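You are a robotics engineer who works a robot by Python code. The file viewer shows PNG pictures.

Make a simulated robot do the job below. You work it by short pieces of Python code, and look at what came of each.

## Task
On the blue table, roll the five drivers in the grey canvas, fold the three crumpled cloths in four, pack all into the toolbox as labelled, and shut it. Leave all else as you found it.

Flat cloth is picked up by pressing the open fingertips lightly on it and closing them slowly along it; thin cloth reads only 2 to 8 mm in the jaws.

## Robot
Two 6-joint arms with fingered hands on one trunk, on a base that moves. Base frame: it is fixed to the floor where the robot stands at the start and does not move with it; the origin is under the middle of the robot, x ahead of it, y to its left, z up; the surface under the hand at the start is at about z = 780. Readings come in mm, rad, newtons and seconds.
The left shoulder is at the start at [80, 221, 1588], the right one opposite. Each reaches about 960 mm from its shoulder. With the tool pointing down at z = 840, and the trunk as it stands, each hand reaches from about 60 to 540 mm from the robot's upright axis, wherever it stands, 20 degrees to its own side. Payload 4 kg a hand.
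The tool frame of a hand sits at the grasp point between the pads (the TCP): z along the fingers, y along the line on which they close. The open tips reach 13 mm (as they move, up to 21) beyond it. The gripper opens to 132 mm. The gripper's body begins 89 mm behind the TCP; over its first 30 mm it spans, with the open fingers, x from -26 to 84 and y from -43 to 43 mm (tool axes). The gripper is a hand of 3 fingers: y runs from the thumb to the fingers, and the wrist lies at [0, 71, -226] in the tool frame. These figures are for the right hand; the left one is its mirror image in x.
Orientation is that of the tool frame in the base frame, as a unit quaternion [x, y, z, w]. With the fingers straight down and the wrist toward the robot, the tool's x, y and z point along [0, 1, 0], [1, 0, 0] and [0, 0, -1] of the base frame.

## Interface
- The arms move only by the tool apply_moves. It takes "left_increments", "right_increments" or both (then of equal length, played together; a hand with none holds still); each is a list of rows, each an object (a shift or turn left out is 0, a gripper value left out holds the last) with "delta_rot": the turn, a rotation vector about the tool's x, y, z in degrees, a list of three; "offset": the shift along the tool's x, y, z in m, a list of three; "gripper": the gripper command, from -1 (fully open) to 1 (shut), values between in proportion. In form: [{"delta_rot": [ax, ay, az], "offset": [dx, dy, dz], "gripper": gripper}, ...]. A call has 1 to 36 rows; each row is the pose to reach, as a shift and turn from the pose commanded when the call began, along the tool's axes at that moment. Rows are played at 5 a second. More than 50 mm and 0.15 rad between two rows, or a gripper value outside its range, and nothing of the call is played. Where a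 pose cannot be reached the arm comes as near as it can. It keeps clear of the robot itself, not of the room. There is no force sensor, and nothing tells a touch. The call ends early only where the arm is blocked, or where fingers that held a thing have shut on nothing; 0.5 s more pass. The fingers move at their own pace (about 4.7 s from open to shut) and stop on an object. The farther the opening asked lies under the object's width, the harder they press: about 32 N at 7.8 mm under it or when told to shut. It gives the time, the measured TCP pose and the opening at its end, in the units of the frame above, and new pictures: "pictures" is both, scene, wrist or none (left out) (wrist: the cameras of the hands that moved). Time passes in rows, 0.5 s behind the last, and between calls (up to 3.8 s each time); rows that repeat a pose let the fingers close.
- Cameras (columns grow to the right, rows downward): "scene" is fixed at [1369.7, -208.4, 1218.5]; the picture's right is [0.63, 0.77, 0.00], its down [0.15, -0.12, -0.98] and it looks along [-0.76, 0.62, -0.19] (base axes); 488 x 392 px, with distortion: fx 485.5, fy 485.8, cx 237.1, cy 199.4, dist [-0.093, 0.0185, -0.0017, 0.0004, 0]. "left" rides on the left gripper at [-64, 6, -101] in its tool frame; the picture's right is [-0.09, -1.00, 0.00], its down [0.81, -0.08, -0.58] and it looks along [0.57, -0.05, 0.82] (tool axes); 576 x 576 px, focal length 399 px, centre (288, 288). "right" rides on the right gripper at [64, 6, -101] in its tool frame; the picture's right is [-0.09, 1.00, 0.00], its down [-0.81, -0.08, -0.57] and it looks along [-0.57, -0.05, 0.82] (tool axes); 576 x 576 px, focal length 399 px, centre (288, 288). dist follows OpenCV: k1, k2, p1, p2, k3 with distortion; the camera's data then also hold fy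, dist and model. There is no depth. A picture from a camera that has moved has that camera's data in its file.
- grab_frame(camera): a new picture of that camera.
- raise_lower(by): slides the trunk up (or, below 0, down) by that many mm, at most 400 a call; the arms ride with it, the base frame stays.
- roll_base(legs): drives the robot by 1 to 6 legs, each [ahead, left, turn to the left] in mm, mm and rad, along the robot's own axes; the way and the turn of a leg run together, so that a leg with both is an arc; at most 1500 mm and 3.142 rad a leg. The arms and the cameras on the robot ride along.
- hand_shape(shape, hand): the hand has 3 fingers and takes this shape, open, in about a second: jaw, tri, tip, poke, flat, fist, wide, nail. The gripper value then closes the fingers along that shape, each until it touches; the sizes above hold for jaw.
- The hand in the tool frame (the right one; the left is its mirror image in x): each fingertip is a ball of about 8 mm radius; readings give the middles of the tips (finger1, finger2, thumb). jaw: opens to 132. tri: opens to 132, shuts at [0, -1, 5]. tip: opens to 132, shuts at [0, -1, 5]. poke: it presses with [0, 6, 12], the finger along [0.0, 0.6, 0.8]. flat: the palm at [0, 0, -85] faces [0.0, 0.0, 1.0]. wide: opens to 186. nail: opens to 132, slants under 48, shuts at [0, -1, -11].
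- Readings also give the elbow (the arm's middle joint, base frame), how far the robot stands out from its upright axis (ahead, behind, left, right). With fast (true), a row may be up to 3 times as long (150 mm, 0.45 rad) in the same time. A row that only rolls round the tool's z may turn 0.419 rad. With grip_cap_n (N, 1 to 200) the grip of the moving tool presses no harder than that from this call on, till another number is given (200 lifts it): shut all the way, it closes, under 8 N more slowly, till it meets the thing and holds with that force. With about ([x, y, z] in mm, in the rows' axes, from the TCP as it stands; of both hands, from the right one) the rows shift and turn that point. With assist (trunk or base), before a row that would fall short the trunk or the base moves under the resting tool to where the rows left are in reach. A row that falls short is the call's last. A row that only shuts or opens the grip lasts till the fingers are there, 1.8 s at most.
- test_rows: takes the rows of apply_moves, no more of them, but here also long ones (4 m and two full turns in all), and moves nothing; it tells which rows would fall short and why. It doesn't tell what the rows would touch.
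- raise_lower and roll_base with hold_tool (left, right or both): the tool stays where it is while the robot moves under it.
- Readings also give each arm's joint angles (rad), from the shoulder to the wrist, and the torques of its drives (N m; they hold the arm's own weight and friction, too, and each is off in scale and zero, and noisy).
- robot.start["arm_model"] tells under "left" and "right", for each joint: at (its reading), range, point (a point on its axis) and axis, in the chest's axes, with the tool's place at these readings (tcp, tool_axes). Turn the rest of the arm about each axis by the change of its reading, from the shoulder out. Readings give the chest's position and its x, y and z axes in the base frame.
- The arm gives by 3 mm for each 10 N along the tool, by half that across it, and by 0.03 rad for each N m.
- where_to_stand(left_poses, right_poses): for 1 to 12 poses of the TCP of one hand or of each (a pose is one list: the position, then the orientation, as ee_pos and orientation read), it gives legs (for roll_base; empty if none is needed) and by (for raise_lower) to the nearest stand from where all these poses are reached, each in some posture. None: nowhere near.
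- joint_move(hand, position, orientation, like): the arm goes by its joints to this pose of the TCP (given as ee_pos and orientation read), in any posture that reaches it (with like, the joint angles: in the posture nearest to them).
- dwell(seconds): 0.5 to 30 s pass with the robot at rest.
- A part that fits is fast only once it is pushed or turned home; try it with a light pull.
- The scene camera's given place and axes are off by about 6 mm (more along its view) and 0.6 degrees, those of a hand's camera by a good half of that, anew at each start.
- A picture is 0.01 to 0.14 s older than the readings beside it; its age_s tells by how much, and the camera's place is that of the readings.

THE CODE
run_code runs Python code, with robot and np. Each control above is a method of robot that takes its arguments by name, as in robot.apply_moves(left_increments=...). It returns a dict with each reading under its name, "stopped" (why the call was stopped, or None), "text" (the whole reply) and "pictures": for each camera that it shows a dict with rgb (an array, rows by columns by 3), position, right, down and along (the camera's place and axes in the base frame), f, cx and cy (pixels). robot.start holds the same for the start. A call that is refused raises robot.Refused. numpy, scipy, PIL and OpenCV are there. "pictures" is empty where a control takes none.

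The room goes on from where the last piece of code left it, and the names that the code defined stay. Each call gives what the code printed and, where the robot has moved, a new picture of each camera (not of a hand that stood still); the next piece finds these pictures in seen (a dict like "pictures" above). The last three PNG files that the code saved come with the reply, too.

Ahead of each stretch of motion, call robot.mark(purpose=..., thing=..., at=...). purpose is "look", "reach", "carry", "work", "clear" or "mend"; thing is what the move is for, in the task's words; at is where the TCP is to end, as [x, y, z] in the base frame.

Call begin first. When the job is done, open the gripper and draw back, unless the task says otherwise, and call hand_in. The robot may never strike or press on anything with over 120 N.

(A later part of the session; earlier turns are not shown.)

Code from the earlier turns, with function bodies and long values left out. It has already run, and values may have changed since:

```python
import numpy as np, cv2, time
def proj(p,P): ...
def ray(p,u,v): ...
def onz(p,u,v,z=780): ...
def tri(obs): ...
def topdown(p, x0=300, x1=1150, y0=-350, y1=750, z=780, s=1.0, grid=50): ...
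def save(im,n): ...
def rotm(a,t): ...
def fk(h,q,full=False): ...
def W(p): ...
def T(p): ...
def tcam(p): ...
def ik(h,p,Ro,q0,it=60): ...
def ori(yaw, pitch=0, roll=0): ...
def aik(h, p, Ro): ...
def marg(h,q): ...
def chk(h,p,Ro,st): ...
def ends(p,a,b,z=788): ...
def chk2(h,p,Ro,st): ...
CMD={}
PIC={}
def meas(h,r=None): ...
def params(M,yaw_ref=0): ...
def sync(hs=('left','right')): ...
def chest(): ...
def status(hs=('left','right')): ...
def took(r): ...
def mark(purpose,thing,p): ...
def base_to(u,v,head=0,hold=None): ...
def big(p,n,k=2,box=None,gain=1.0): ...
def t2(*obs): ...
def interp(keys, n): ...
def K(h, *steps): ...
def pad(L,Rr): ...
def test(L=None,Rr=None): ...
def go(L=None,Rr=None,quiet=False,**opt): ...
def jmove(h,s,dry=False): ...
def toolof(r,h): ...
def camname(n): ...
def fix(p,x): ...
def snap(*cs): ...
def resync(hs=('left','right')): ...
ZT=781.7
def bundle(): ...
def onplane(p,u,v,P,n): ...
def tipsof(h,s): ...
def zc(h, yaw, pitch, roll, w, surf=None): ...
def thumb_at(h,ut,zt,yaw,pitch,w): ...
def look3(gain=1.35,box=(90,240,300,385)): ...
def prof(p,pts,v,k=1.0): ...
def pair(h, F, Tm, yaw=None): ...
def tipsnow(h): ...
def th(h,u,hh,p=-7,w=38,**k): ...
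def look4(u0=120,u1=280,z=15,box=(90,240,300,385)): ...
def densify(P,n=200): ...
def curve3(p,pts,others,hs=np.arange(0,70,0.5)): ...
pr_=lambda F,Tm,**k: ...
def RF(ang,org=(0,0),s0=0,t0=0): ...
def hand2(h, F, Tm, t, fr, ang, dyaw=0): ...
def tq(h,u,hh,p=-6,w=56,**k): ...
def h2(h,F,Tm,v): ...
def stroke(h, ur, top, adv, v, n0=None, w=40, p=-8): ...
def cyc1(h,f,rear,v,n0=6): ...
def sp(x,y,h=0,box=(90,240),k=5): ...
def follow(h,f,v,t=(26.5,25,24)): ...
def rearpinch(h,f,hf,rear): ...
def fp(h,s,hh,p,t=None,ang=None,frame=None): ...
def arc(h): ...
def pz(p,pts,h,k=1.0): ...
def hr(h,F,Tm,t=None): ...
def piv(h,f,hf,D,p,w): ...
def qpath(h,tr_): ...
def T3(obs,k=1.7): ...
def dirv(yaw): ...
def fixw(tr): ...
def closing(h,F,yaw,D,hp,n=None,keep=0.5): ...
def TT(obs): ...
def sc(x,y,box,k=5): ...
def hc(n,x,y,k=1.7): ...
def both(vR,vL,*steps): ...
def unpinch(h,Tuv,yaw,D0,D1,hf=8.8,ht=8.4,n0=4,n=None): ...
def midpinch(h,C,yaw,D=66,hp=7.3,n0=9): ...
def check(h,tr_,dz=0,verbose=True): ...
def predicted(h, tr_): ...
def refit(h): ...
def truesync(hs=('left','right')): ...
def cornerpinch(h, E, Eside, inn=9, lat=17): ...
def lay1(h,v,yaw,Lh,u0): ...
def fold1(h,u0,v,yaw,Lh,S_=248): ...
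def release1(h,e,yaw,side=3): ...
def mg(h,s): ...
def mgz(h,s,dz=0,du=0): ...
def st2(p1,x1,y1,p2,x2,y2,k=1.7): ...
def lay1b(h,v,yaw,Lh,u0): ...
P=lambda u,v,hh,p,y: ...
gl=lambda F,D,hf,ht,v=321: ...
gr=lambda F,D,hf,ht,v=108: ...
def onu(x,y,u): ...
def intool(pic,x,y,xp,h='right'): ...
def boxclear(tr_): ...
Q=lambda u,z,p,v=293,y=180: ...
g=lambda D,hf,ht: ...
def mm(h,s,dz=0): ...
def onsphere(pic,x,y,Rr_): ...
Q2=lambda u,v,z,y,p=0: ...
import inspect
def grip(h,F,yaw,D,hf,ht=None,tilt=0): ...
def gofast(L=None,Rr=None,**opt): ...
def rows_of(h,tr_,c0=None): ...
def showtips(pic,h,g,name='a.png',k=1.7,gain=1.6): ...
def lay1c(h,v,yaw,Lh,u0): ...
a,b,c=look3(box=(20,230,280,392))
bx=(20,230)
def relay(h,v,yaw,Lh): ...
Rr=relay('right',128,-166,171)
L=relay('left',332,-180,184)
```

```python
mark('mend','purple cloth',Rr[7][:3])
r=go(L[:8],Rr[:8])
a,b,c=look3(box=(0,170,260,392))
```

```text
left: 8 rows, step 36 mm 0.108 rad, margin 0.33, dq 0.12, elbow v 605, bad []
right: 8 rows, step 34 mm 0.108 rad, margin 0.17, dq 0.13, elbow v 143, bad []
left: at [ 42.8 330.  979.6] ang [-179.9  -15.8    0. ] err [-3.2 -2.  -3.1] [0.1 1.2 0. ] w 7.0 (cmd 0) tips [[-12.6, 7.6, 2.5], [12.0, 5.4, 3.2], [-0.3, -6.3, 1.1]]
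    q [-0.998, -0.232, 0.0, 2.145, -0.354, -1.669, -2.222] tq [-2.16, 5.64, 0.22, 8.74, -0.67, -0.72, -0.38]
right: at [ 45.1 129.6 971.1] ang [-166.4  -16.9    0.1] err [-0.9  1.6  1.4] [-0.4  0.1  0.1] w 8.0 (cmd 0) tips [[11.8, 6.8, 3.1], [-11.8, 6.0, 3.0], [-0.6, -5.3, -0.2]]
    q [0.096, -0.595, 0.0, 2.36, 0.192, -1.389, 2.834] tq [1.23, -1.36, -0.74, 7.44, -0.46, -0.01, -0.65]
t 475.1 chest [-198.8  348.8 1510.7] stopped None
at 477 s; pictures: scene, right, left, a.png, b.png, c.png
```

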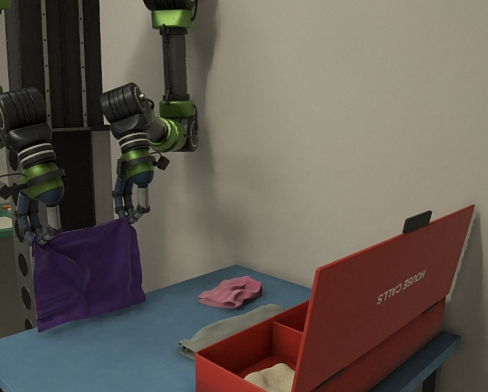

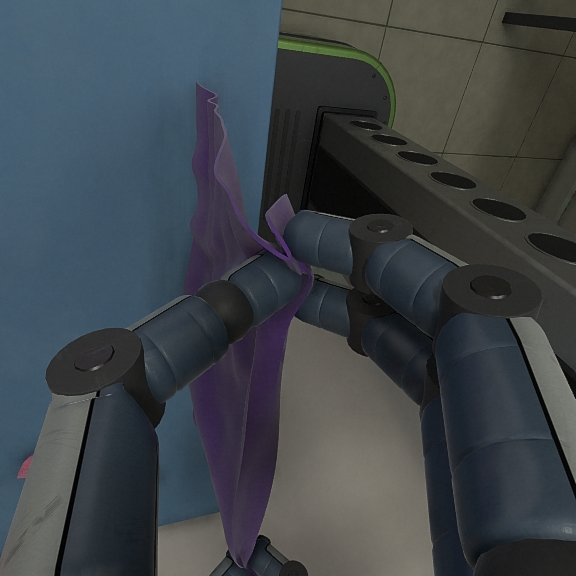

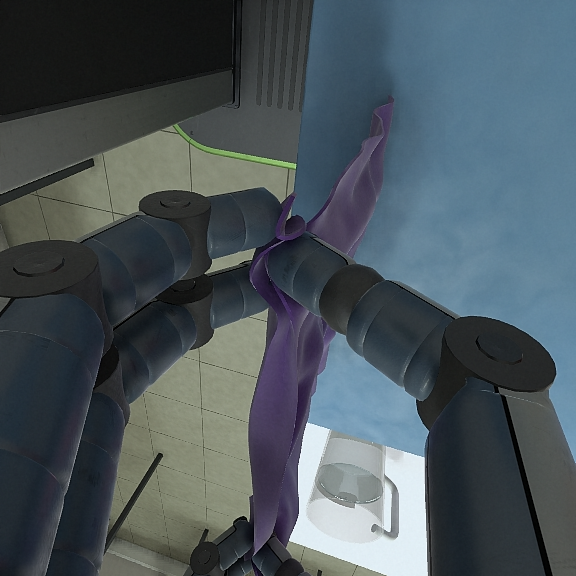

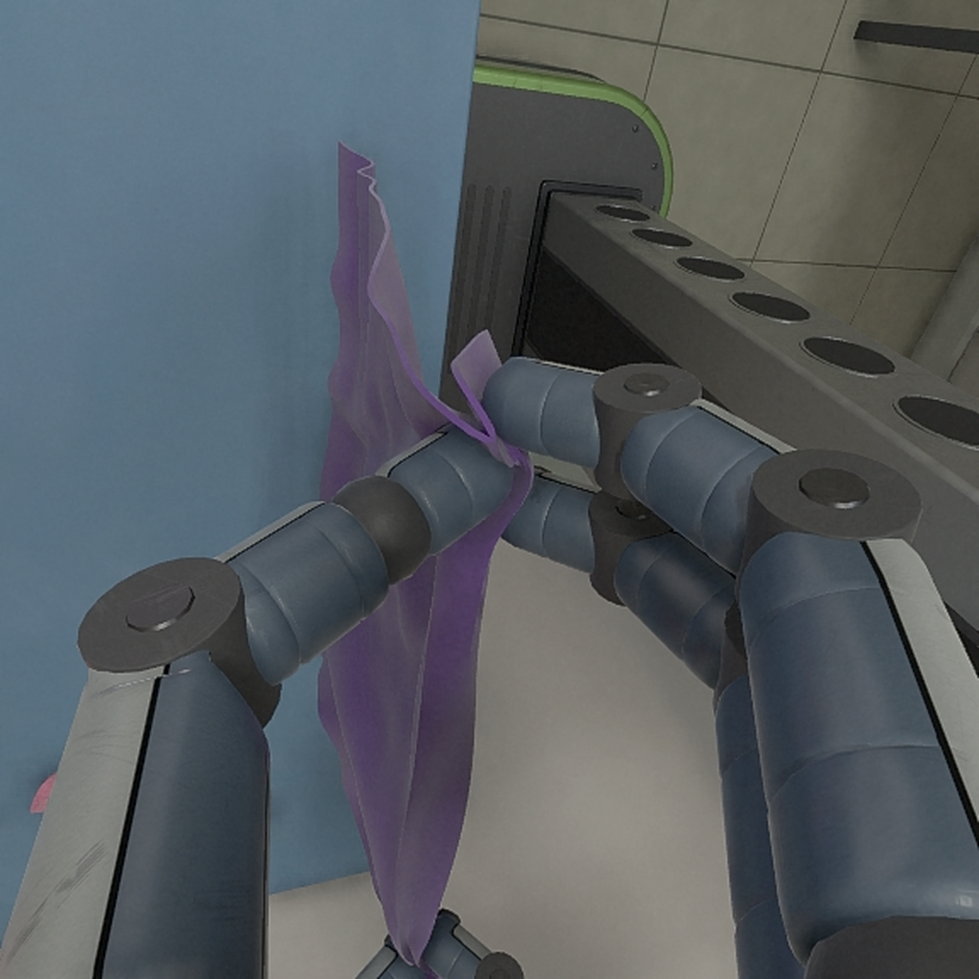

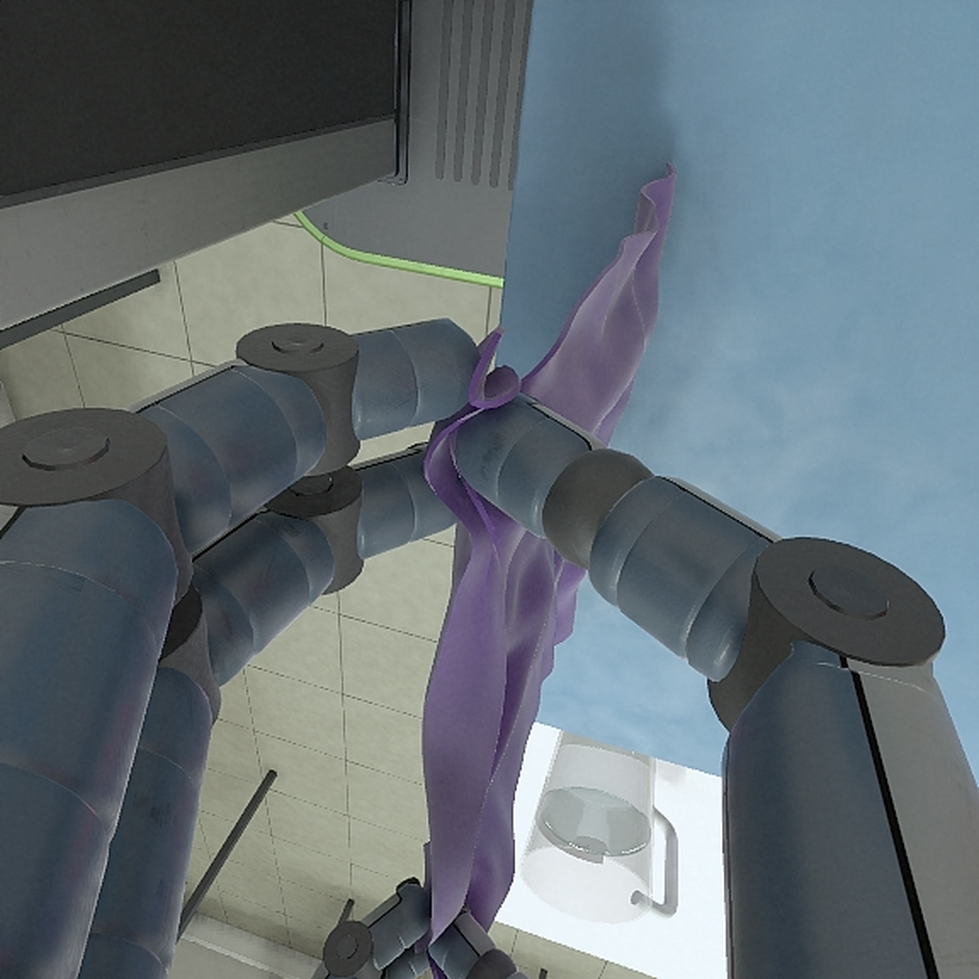

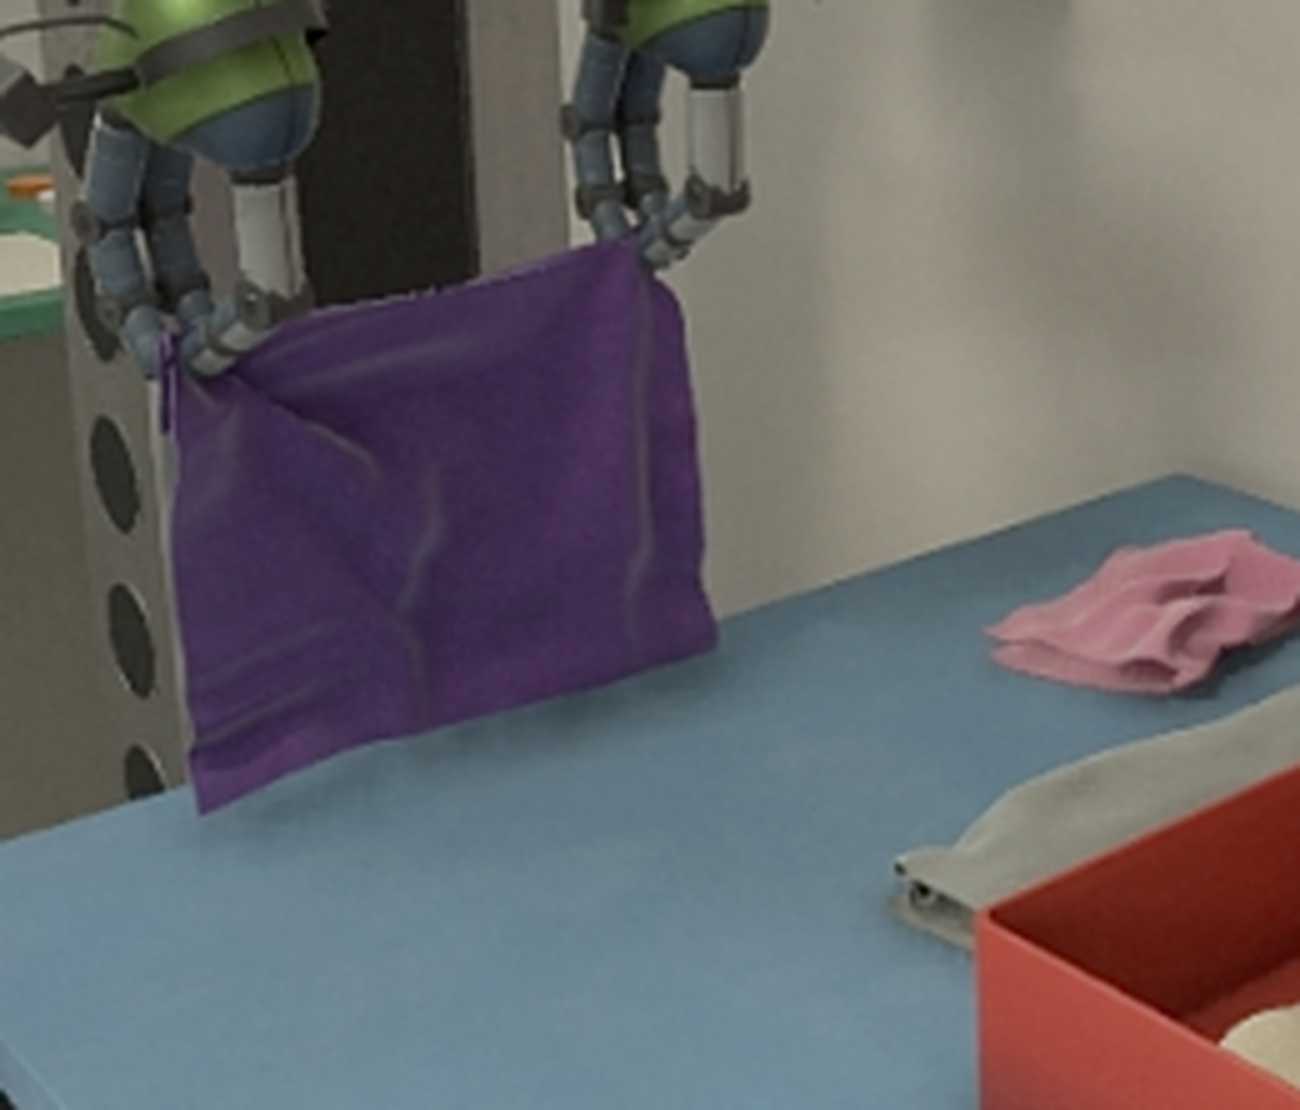

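```python
bx=(0,170)
print('R bottom',TT([hc('right',340,142),sc(199,815,bx)]))
print('R crease',TT([hc('right',375,163),sc(189,748,bx)]))
print('L bottom',TT([hc('left',668,163),sc(717,648,bx)]))
print(onu(PIC['scene'],0+360/5,170+742/5,80) if True else '')
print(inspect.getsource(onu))
```

```text
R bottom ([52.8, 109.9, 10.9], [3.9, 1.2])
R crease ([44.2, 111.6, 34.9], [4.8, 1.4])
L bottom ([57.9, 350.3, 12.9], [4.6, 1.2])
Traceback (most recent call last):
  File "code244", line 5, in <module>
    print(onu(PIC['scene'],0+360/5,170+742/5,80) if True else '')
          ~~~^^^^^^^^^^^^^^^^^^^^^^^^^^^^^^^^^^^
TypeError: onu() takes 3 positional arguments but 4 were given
at 477 s; pictures: none, as the robot has not moved
```

```python
def relay2(h,v,yaw,Lh):
    d=Lh-180
    return K(h,*[(n,dict(p=[u,v,ZT+3+hh],pitch=p,yaw=yaw,roll=0)) for n,u,hh,p in((2,66,182+d,-16),(3,132,170+d,-8),(6,216+d*0.4,62+d*0.6,4))])
Rr=relay2('right',128,-166,171);L=relay2('left',332,-180,183)
print(np.round(Rr[:,:5]))
mark('work','purple cloth',Rr[-1][:3])
r=go(L,Rr)
a,b,c=look3(box=(20,230,280,392))
```

```text
[[  54.  128.  964. -166.  -17.]
 [  66.  128.  958. -166.  -16.]
 [  85.  128.  954. -166.  -14.]
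 [ 110.  128.  950. -166.  -11.]
 [ 132.  128.  946. -166.   -8.]
 [ 149.  128.  934. -166.   -6.]
 [ 166.  128.  916. -166.   -3.]
 [ 182.  128.  893. -166.   -1.]
 [ 196.  128.  870. -166.    1.]
 [ 206.  128.  852. -166.    3.]
 [ 212.  128.  841. -166.    4.]]
left: 11 rows, step 29 mm 0.055 rad, margin 0.36, dq 0.10, elbow v 602, bad []
right: 11 rows, step 28 mm 0.055 rad, margin 0.17, dq 0.11, elbow v 142, bad []
left: at [217.4 330.  848.4] ang [-180.     4.9    0.2] err [ 0.2 -2.  -0.1] [-0.   0.9  0.2] w 7.0 (cmd 0) tips [[-12.6, 7.6, 2.5], [12.0, 5.4, 3.2], [-0.3, -6.3, 1.1]]
    q [-0.775, -0.084, 0.0, 1.571, -0.641, -0.976, -2.143] tq [-1.51, 9.81, 0.6, 8.41, -1.26, -0.42, -0.32]
right: at [211.7 129.9 842.9] ang [-166.3    3.9    0.1] err [-0.7  1.9  1.6] [-0.3 -0.1  0.1] w 8.0 (cmd 0) tips [[11.8, 6.8, 3.1], [-11.8, 6.0, 3.0], [-0.6, -5.3, -0.2]]
    q [0.065, -0.337, 0.0, 1.782, 0.302, -0.724, 2.681] tq [3.64, 2.72, 0.35, 7.16, -0.34, 0.49, -0.5]
t 480.4 chest [-197.8  348.5 1510.7] stopped None
at 480 s; pictures: scene, right, left, a.png, b.png, c.png
```

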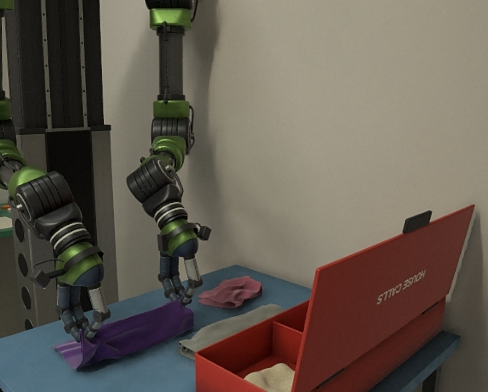

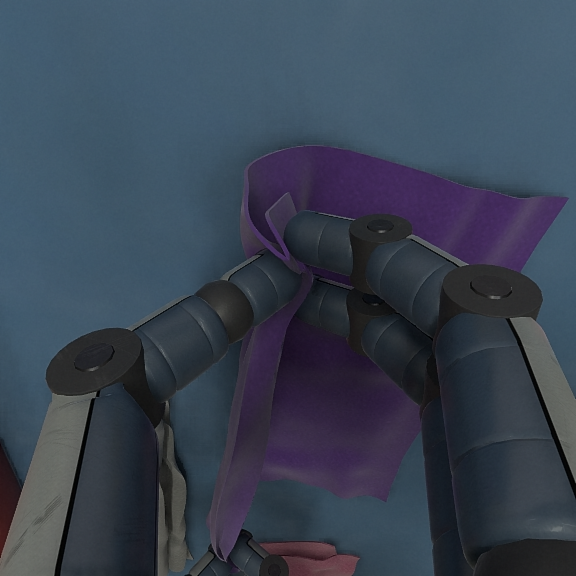

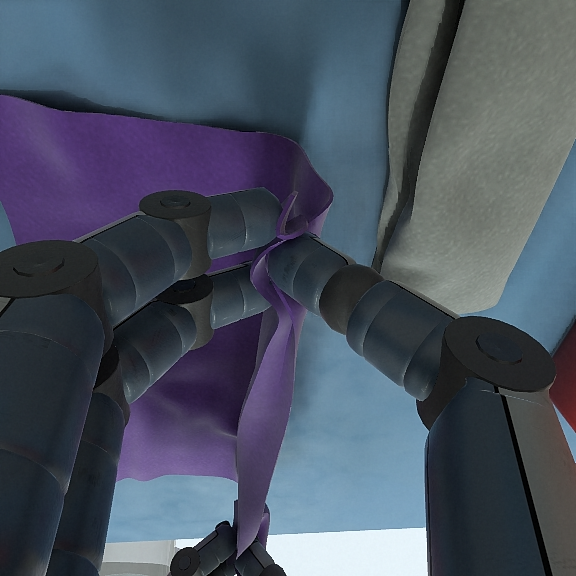

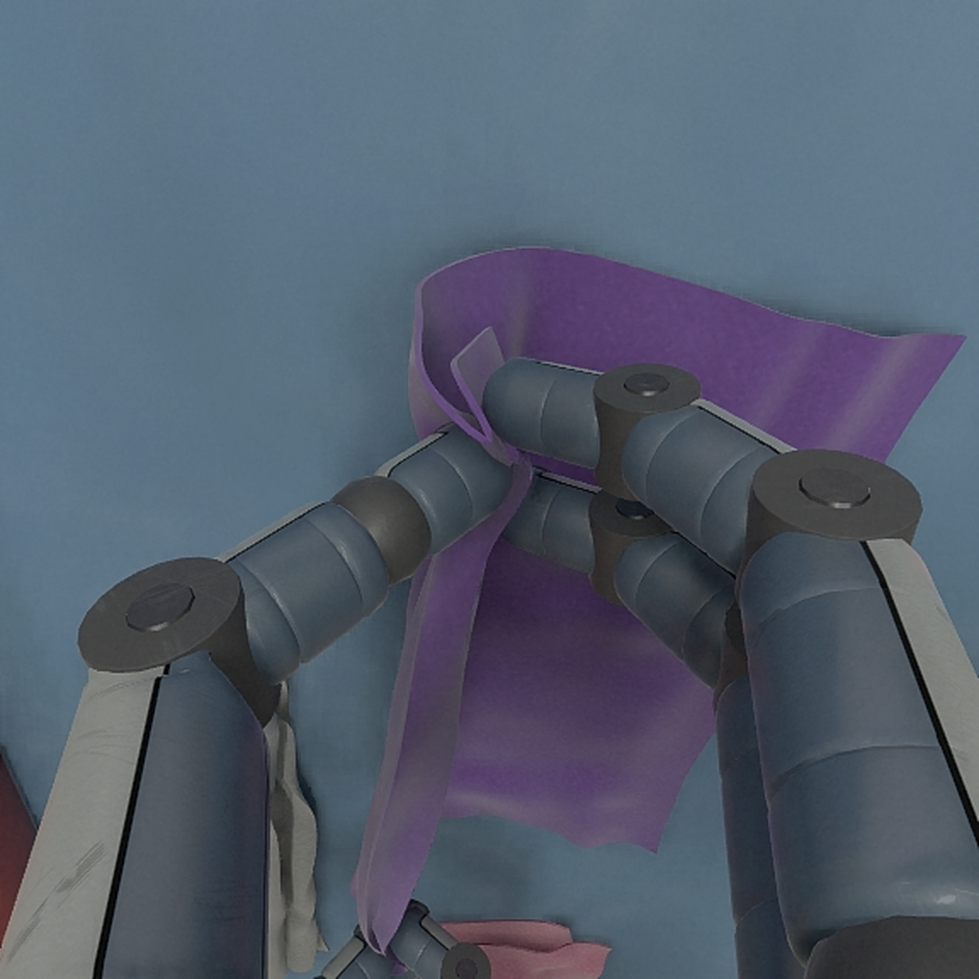

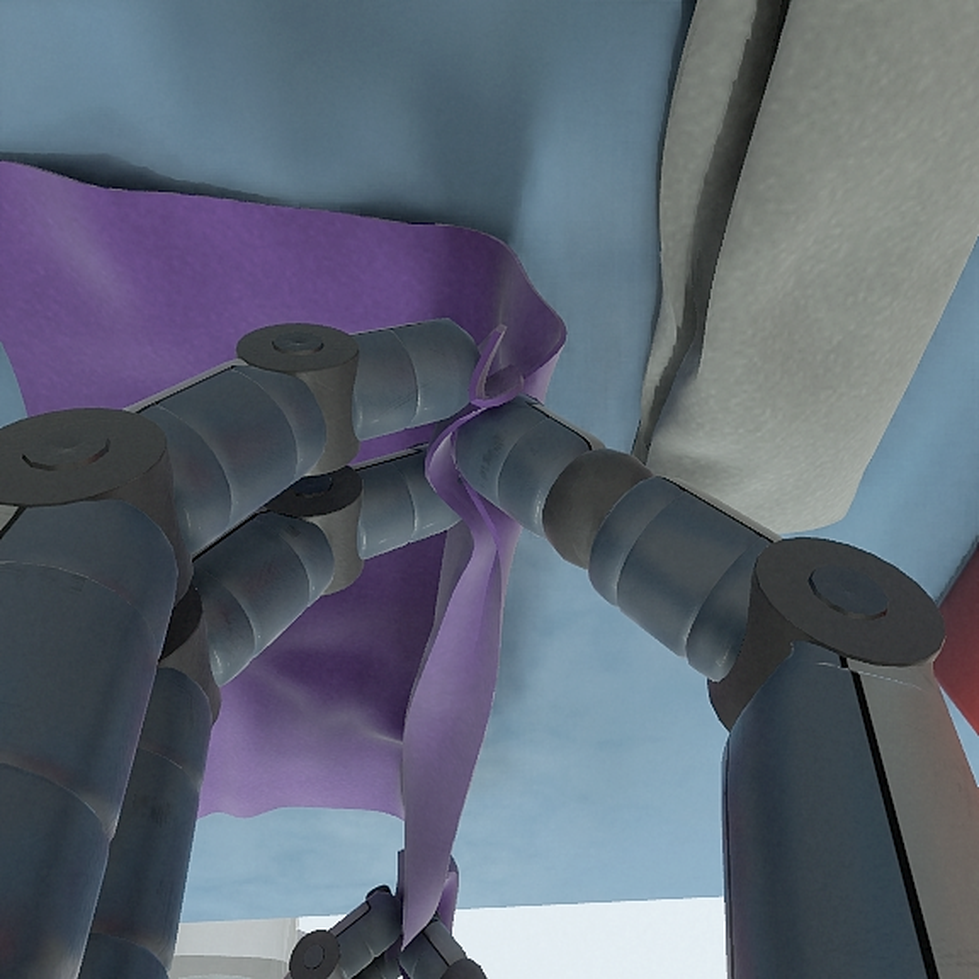

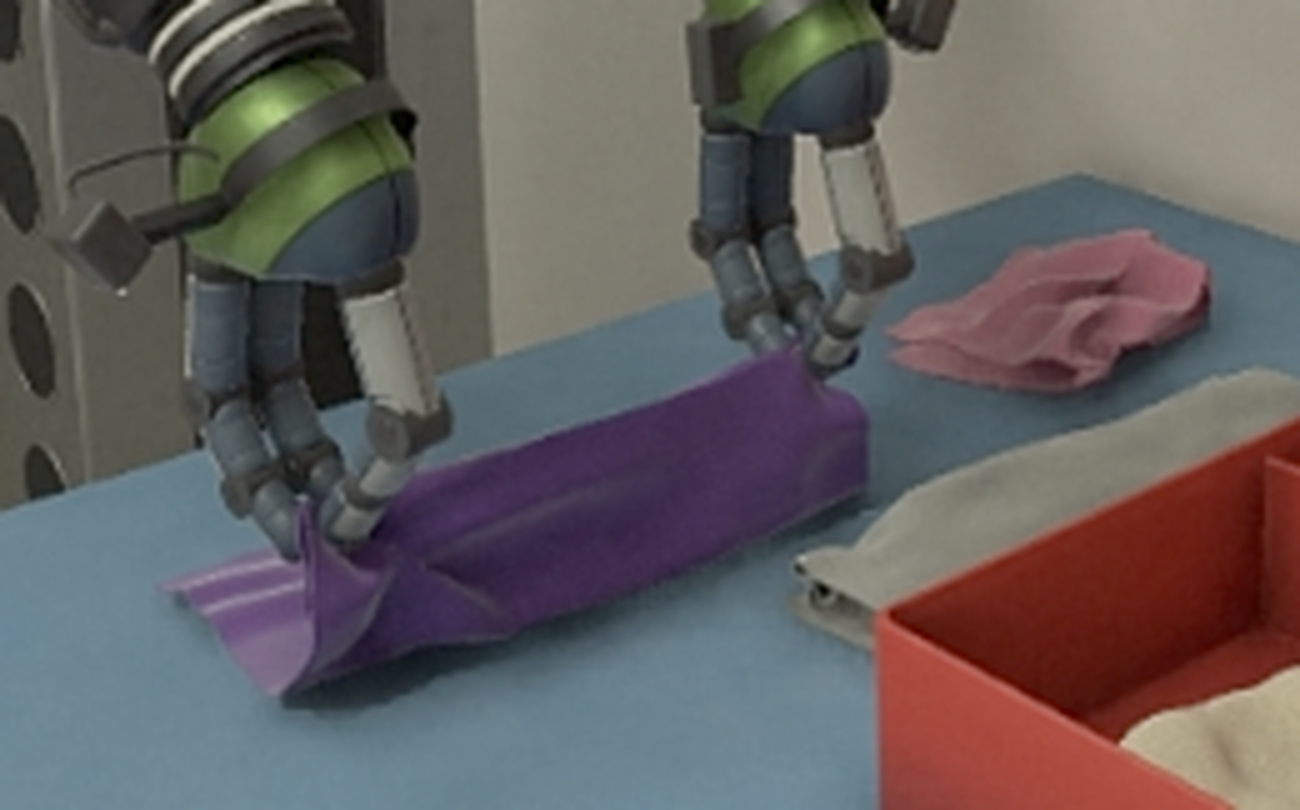

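```python
bx=(20,230)
print('R corner',pz(a,[(965,335),(888,458)],1,1.7),TT([hc('right',965,335),sc(158,586,bx)]))
print('R side',pz(a,[(800,318),(700,284),(600,256),(530,247)],2,1.7))
print('L corner (right cam)',pz(a,[(657,853),(680,780),(712,715)],1,1.7))
print('L side/edge (left cam)',pz(b,[(0,161),(110,189),(300,208),(440,224),(0,345),(27,412)],2,1.7))
im=topdown(a,60,300,70,380,ZT+2,3);save(np.clip(im*1.6,0,255).astype(np.uint8),'a.png')
im=topdown(b,60,300,70,380,ZT+2,3);save(np.clip(im*1.4,0,255).astype(np.uint8),'b.png')
print(tipsnow('right'),tipsnow('left'))
```

```text
R corner [[103.0, 109.0], [105.0, 145.0]] ([103.8, 110.3, 1.3], [3.8, 0.7])
R side [[144.0, 111.0], [170.0, 107.0], [195.0, 105.0], [211.0, 105.0]]
L corner (right cam) [[106.0, 360.0], [114.0, 303.0], [115.0, 261.0]]
L side/edge (left cam) [[121.0, 356.0], [142.0, 352.0], [181.0, 351.0], [212.0, 350.0], [109.0, 315.0], [110.0, 297.0]]
[[208.1, 116.8, 57.8], [203.3, 139.9, 57.6], [216.7, 131.7, 61.7]] [[210.1, 342.7, 63.6], [212.3, 318.1, 63.0], [223.8, 330.3, 66.1]]
at 480 s; pictures: a.png, b.png
```

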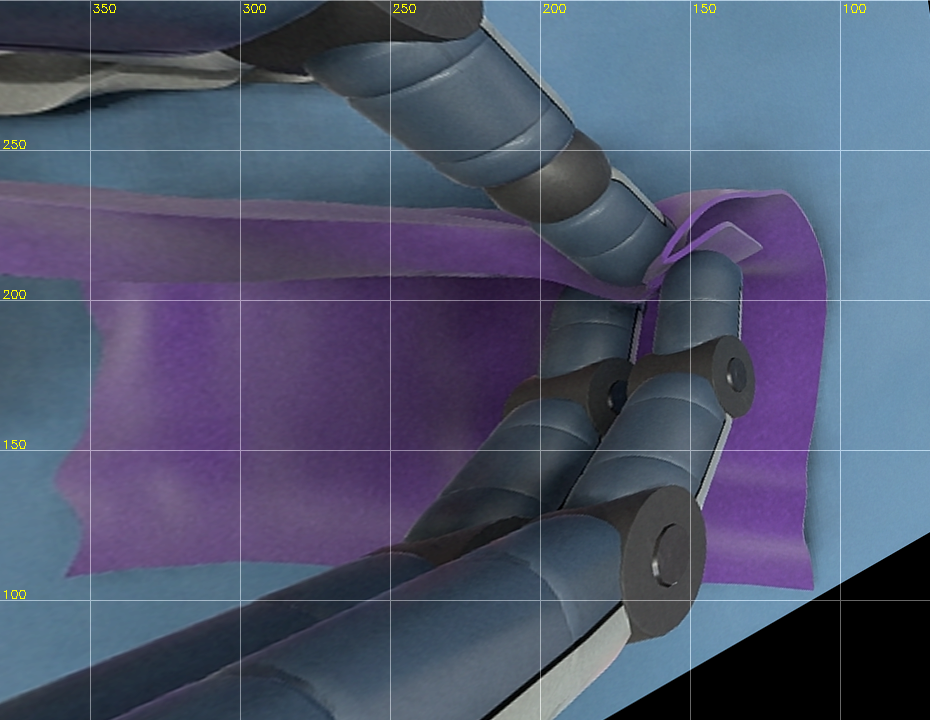

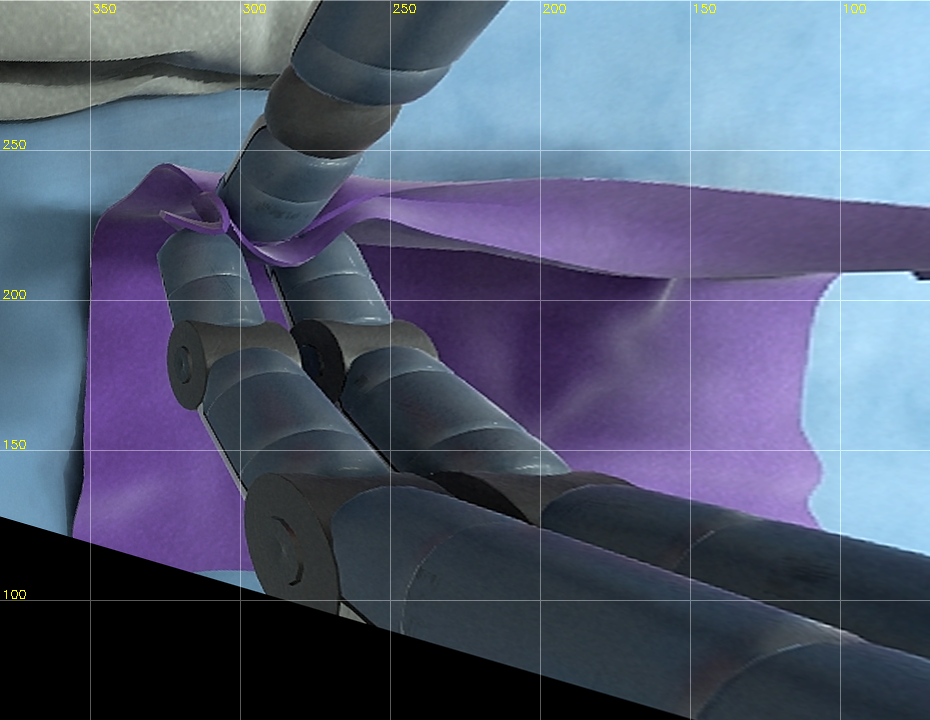

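```python
def land(h,ut,v,yaw):
    P=lambda u,hh,p:dict(p=[u,v,ZT+3+hh],pitch=p,yaw=yaw,roll=0)
    return K(h,(2,P(ut+12,58,-7)),(2,P(ut-28,44,-21)),(1,P(ut-29,32,-22)),(3,P(ut-4,14,-7)),(1,P(ut,10.4,-3)))
Rr=land('right',167,132,-166);L=land('left',162,335.5,-180)
print(np.round(Rr[:,:5]))
mark('work','purple cloth',Rr[-1][:3])
r=go(L,Rr)
a,b,c=look3(box=(20,230,280,392));print(tipsnow('right'),tipsnow('left'))
```

```text
[[ 198.  130.  842. -166.   -1.]
 [ 179.  132.  843. -166.   -7.]
 [ 155.  132.  838. -166.  -15.]
 [ 139.  132.  829. -166.  -21.]
 [ 138.  132.  817. -166.  -22.]
 [ 143.  132.  809. -166.  -19.]
 [ 154.  132.  803. -166.  -13.]
 [ 163.  132.  799. -166.   -7.]
 [ 167.  132.  795. -166.   -3.]]
left: 9 rows, step 25 mm 0.142 rad, margin 0.62, dq 0.12, elbow v 569, bad []
right: 9 rows, step 25 mm 0.142 rad, margin 0.17, dq 0.14, elbow v 131, bad []
left: at [162.4 333.3 796. ] ang [-180.1   -2.1   -0. ] err [ 0.4 -2.2  0.9] [-0.1  0.9 -0. ] w 7.0 (cmd 0) tips [[-12.6, 7.6, 2.5], [12.0, 5.4, 3.2], [-0.3, -6.3, 1.1]]
    q [-0.822, -0.11, 0.0, 1.468, -0.581, -0.955, -2.075] tq [-1.72, 6.02, 0.17, 6.67, -0.97, -0.47, -0.27]
right: at [166.1 133.5 797. ] ang [-165.9   -3.2   -0.1] err [-0.9  1.5  1.9] [ 0.1 -0.2 -0.1] w 8.0 (cmd 0) tips [[11.8, 6.8, 3.1], [-11.8, 6.0, 3.0], [-0.6, -5.3, -0.2]]
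    q [0.051, -0.351, 0.0, 1.677, 0.279, -0.726, 2.698] tq [2.73, 0.81, 0.11, 6.43, -0.27, 0.45, -0.58]
t 482.6 chest [-199.3  348.8 1510.8] stopped None
[[162.2, 120.4, 12.4], [157.2, 143.5, 12.8], [171.0, 135.4, 15.2]] [[154.7, 345.9, 12.1], [156.8, 321.3, 11.3], [168.6, 333.6, 13.0]]
at 483 s; pictures: scene, right, left, a.png, b.png, c.png
```

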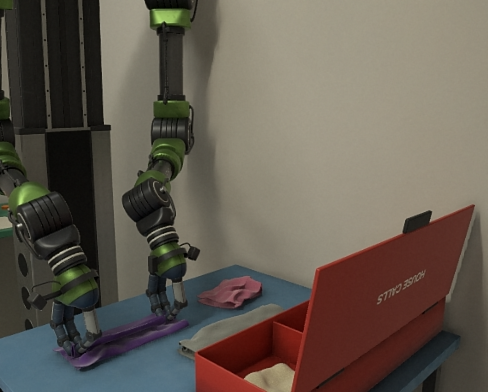

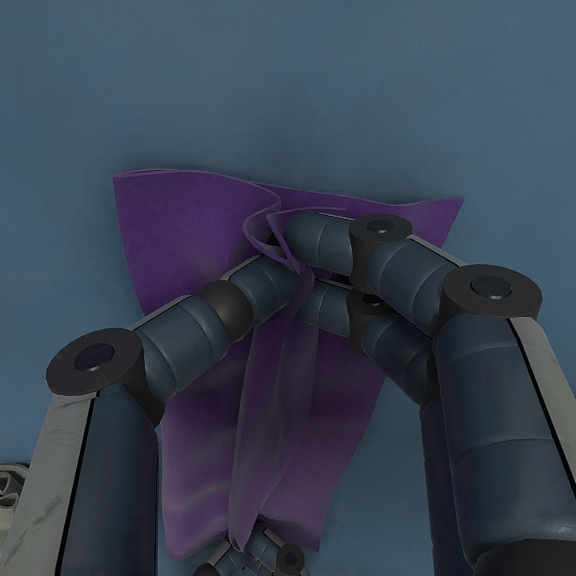

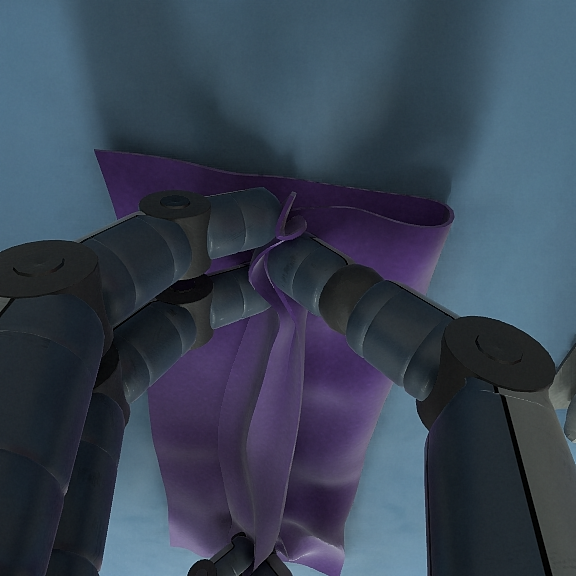

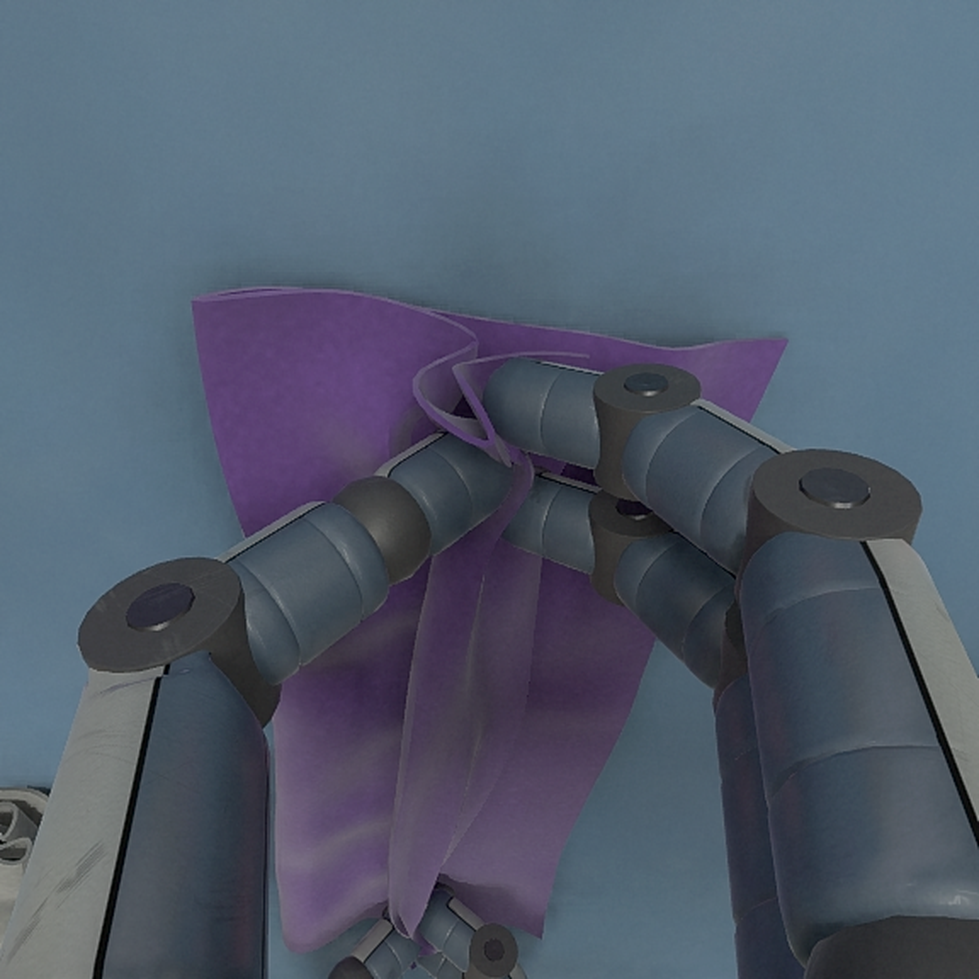

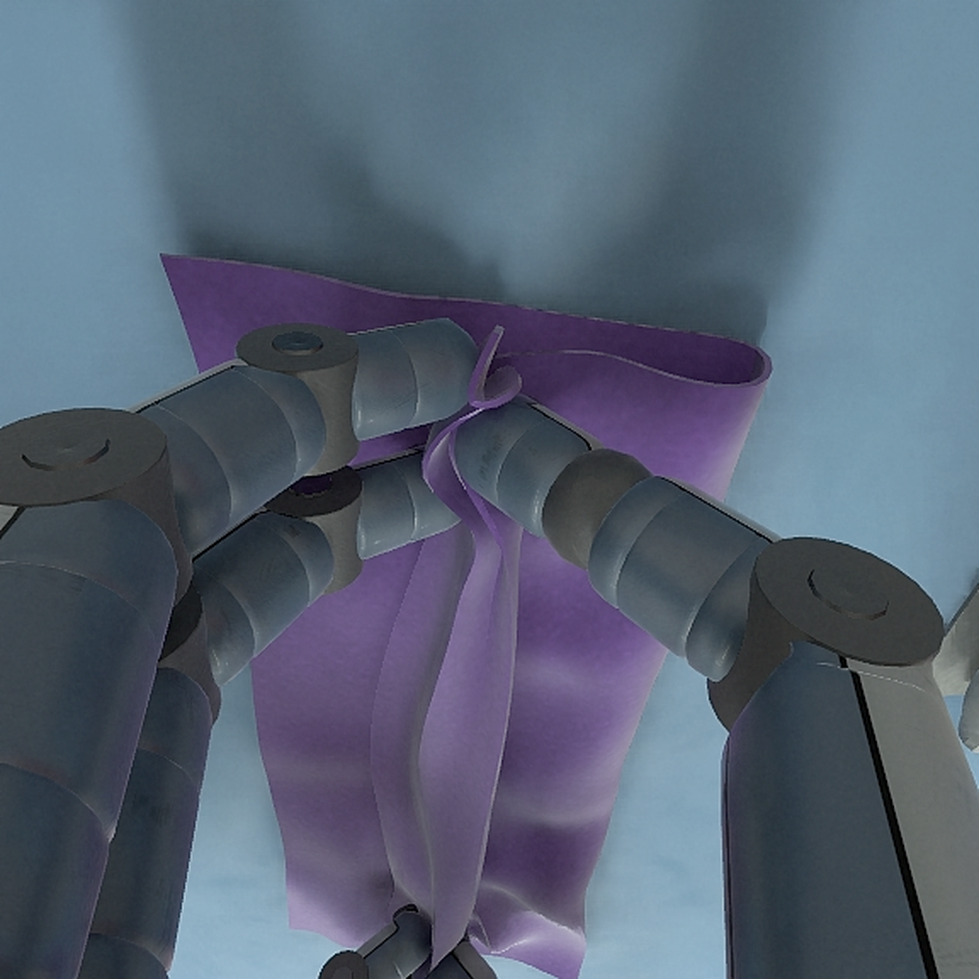

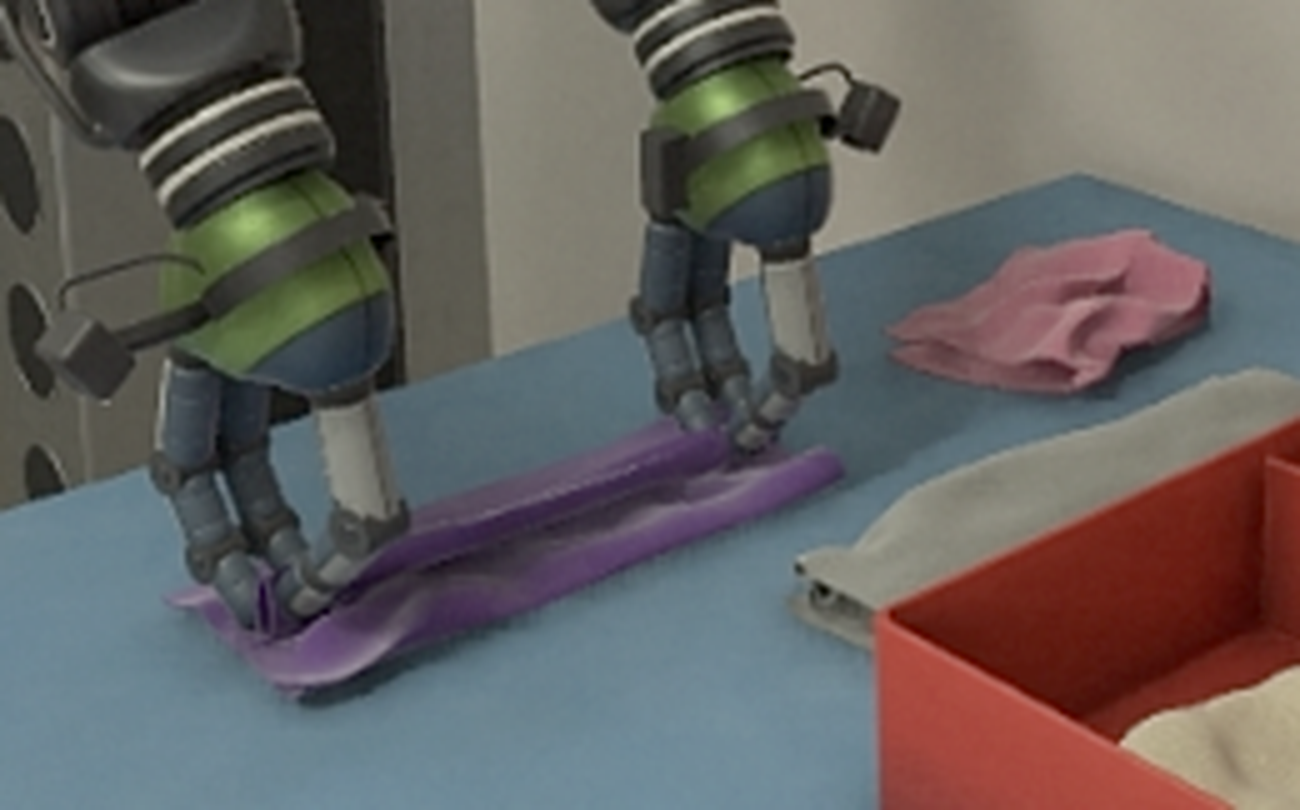

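```python
print('R fold',pz(a,[(192,302)],5,1.7),'R corner',pz(a,[(788,339)],1,1.7),'R flap end',pz(a,[(588,356)],4,1.7),'side',pz(a,[(430,310),(600,335)],1.5,1.7))
print('L fold',pz(b,[(771,370)],6,1.7),'L corner',pz(b,[(161,254)],1,1.7),'L side low',pz(b,[(500,302)],1,1.7),'L side up',pz(b,[(560,352)],4,1.7))
print('flap edge',pz(b,[(425,540),(385,650),(370,750),(395,870)],4,1.7),'low edge',pz(b,[(252,660),(265,770),(288,925)],1,1.7),'fold',pz(b,[(665,660),(615,800),(583,975)],5,1.7))
for h in('right','left'): print(h,np.round(CMD[h],1))
```

```text
R fold [[220.0, 112.0]] R corner [[114.0, 107.0]] R flap end [[152.0, 114.0]] side [[181.0, 110.0], [150.0, 111.0]]
L fold [[211.0, 349.0]] L corner [[109.0, 356.0]] L side low [[165.0, 354.0]] L side up [[176.0, 347.0]]
flap edge [[154.0, 303.0], [146.0, 269.0], [142.0, 230.0], [150.0, 166.0]] low edge [[113.0, 258.0], [112.0, 211.0], [111.0, 113.0]] fold [[211.0, 276.0], [211.0, 218.0], [222.0, 101.0]]
right [ 167.   132.   795.1 -166.    -3.     0.     0. ]
left [ 162.   335.5  795.1 -180.    -3.     0.     0. ]
at 483 s; pictures: none, as the robot has not moved
```

```python
def rel(h,T0,T1,yaw0,yaw1,D1,hf=9.0,ht=9.0):
    T0=np.array(T0,float);T1=np.array(T1,float)
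    g=lambda Tt,D,y:grip(h,Tt+dirv(y)*D,y,D,hf,ht)
    f=(30-15)/(D1-15)
    return K(h,(3,g(T0+(T1-T0)*f,30,yaw0+(yaw1-yaw0)*f)),(8,g(T1,D1,yaw1)),(1,{}))
Rr=rel('right',(172,135),(190,137),-166,-172,68,8.6,8.6);L=rel('left',(169,334.5),(179,337),-180,-180,64,9.2,9.2)
print(np.round(Rr,1));print(np.round(L,1))
mark('work','purple cloth',Rr[-1][:3])
r=go(L,Rr)
a,b,c=look3(box=(20,230,280,392));print(tipsnow('right'),tipsnow('left'))
```

```text
[[ 165.6  132.1  795.  -166.4   -2.7   -0.1    4.6]
 [ 163.8  132.2  794.8 -167.1   -2.2   -0.3    9.2]
 [ 162.2  132.3  794.7 -167.7   -1.9   -0.4   13.8]
 [ 161.1  132.3  794.7 -168.3   -1.7   -0.4   18.6]
 [ 160.   132.3  794.7 -169.    -1.5   -0.4   23.3]
 [ 158.9  132.3  794.7 -169.7   -1.3   -0.3   28. ]
 [ 158.   132.3  794.7 -170.4   -1.1   -0.3   32.8]
 [ 157.2  132.3  794.7 -171.    -1.    -0.2   37.6]
 [ 156.6  132.2  794.7 -171.5   -0.9   -0.2   42.3]
 [ 156.1  132.2  794.7 -171.9   -0.9   -0.1   47. ]
 [ 156.   132.2  794.7 -172.    -0.8   -0.1   51.8]
 [ 156.   132.2  794.7 -172.    -0.8   -0.1   51.8]]
[[ 160.6  335.4  795.2 -180.    -2.7    0.     4.6]
 [ 158.6  335.3  795.3 -180.    -2.2    0.     9.2]
 [ 156.8  335.3  795.3 -180.    -1.9    0.    13.8]
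 [ 155.2  335.3  795.3 -180.    -1.7    0.    18. ]
 [ 153.5  335.5  795.3 -180.    -1.5    0.    22.3]
 [ 151.9  335.8  795.3 -180.    -1.4    0.    26.6]
 [ 150.2  336.1  795.3 -180.    -1.2    0.    30.8]
 [ 148.8  336.5  795.3 -180.    -1.1    0.    35. ]
 [ 147.7  336.7  795.3 -180.    -1.     0.    39.3]
 [ 146.9  336.9  795.3 -180.    -0.9    0.    43.6]
 [ 146.7  337.   795.3 -180.    -0.9    0.    47.8]
 [ 146.7  337.   795.3 -180.    -0.9    0.    47.8]]
left: 12 rows, step 2 mm 0.008 rad, margin 0.91, dq 0.01, elbow v 581, bad []
right: 12 rows, step 2 mm 0.014 rad, margin 0.12, dq 0.02, elbow v 131, bad []
left: at [148.5 335.8 795.5] ang [-180.1    0.4    0.1] err [ 1.9 -1.2  0.2] [-0.1  1.3  0.1] w 50.0 (cmd 48) tips [[-12.6, 32.6, 5.2], [12.0, 32.5, 6.0], [0.2, -36.0, 3.7]]
    q [-0.876, -0.154, 0.0, 1.499, -0.654, -0.958, -1.988] tq [-2.53, 6.99, 0.34, 7.08, -0.01, -0.2, 0.06]
right: at [156.4 132.7 796.3] ang [-171.8   -0.9   -0.1] err [0.4 0.5 1.6] [ 0.2 -0.1  0. ] w 53.2 (cmd 52) tips [[11.4, 34.4, 4.9], [-11.8, 33.3, 5.6], [0.5, -36.4, 4.0]]
    q [0.024, -0.4, 0.0, 1.703, 0.176, -0.634, 2.869] tq [0.66, -0.45, 0.06, 4.82, 0.01, 0.02, -0.08]
t 485.5 chest [-198.3  348.8 1510.7] stopped None
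[[123.9, 116.5, 10.2], [121.7, 139.6, 9.5], [192.4, 137.5, 10.0]] [[116.0, 348.5, 8.4], [116.1, 323.9, 7.6], [184.6, 335.5, 10.4]]
at 485 s; pictures: scene, right, left, a.png, b.png, c.png
```

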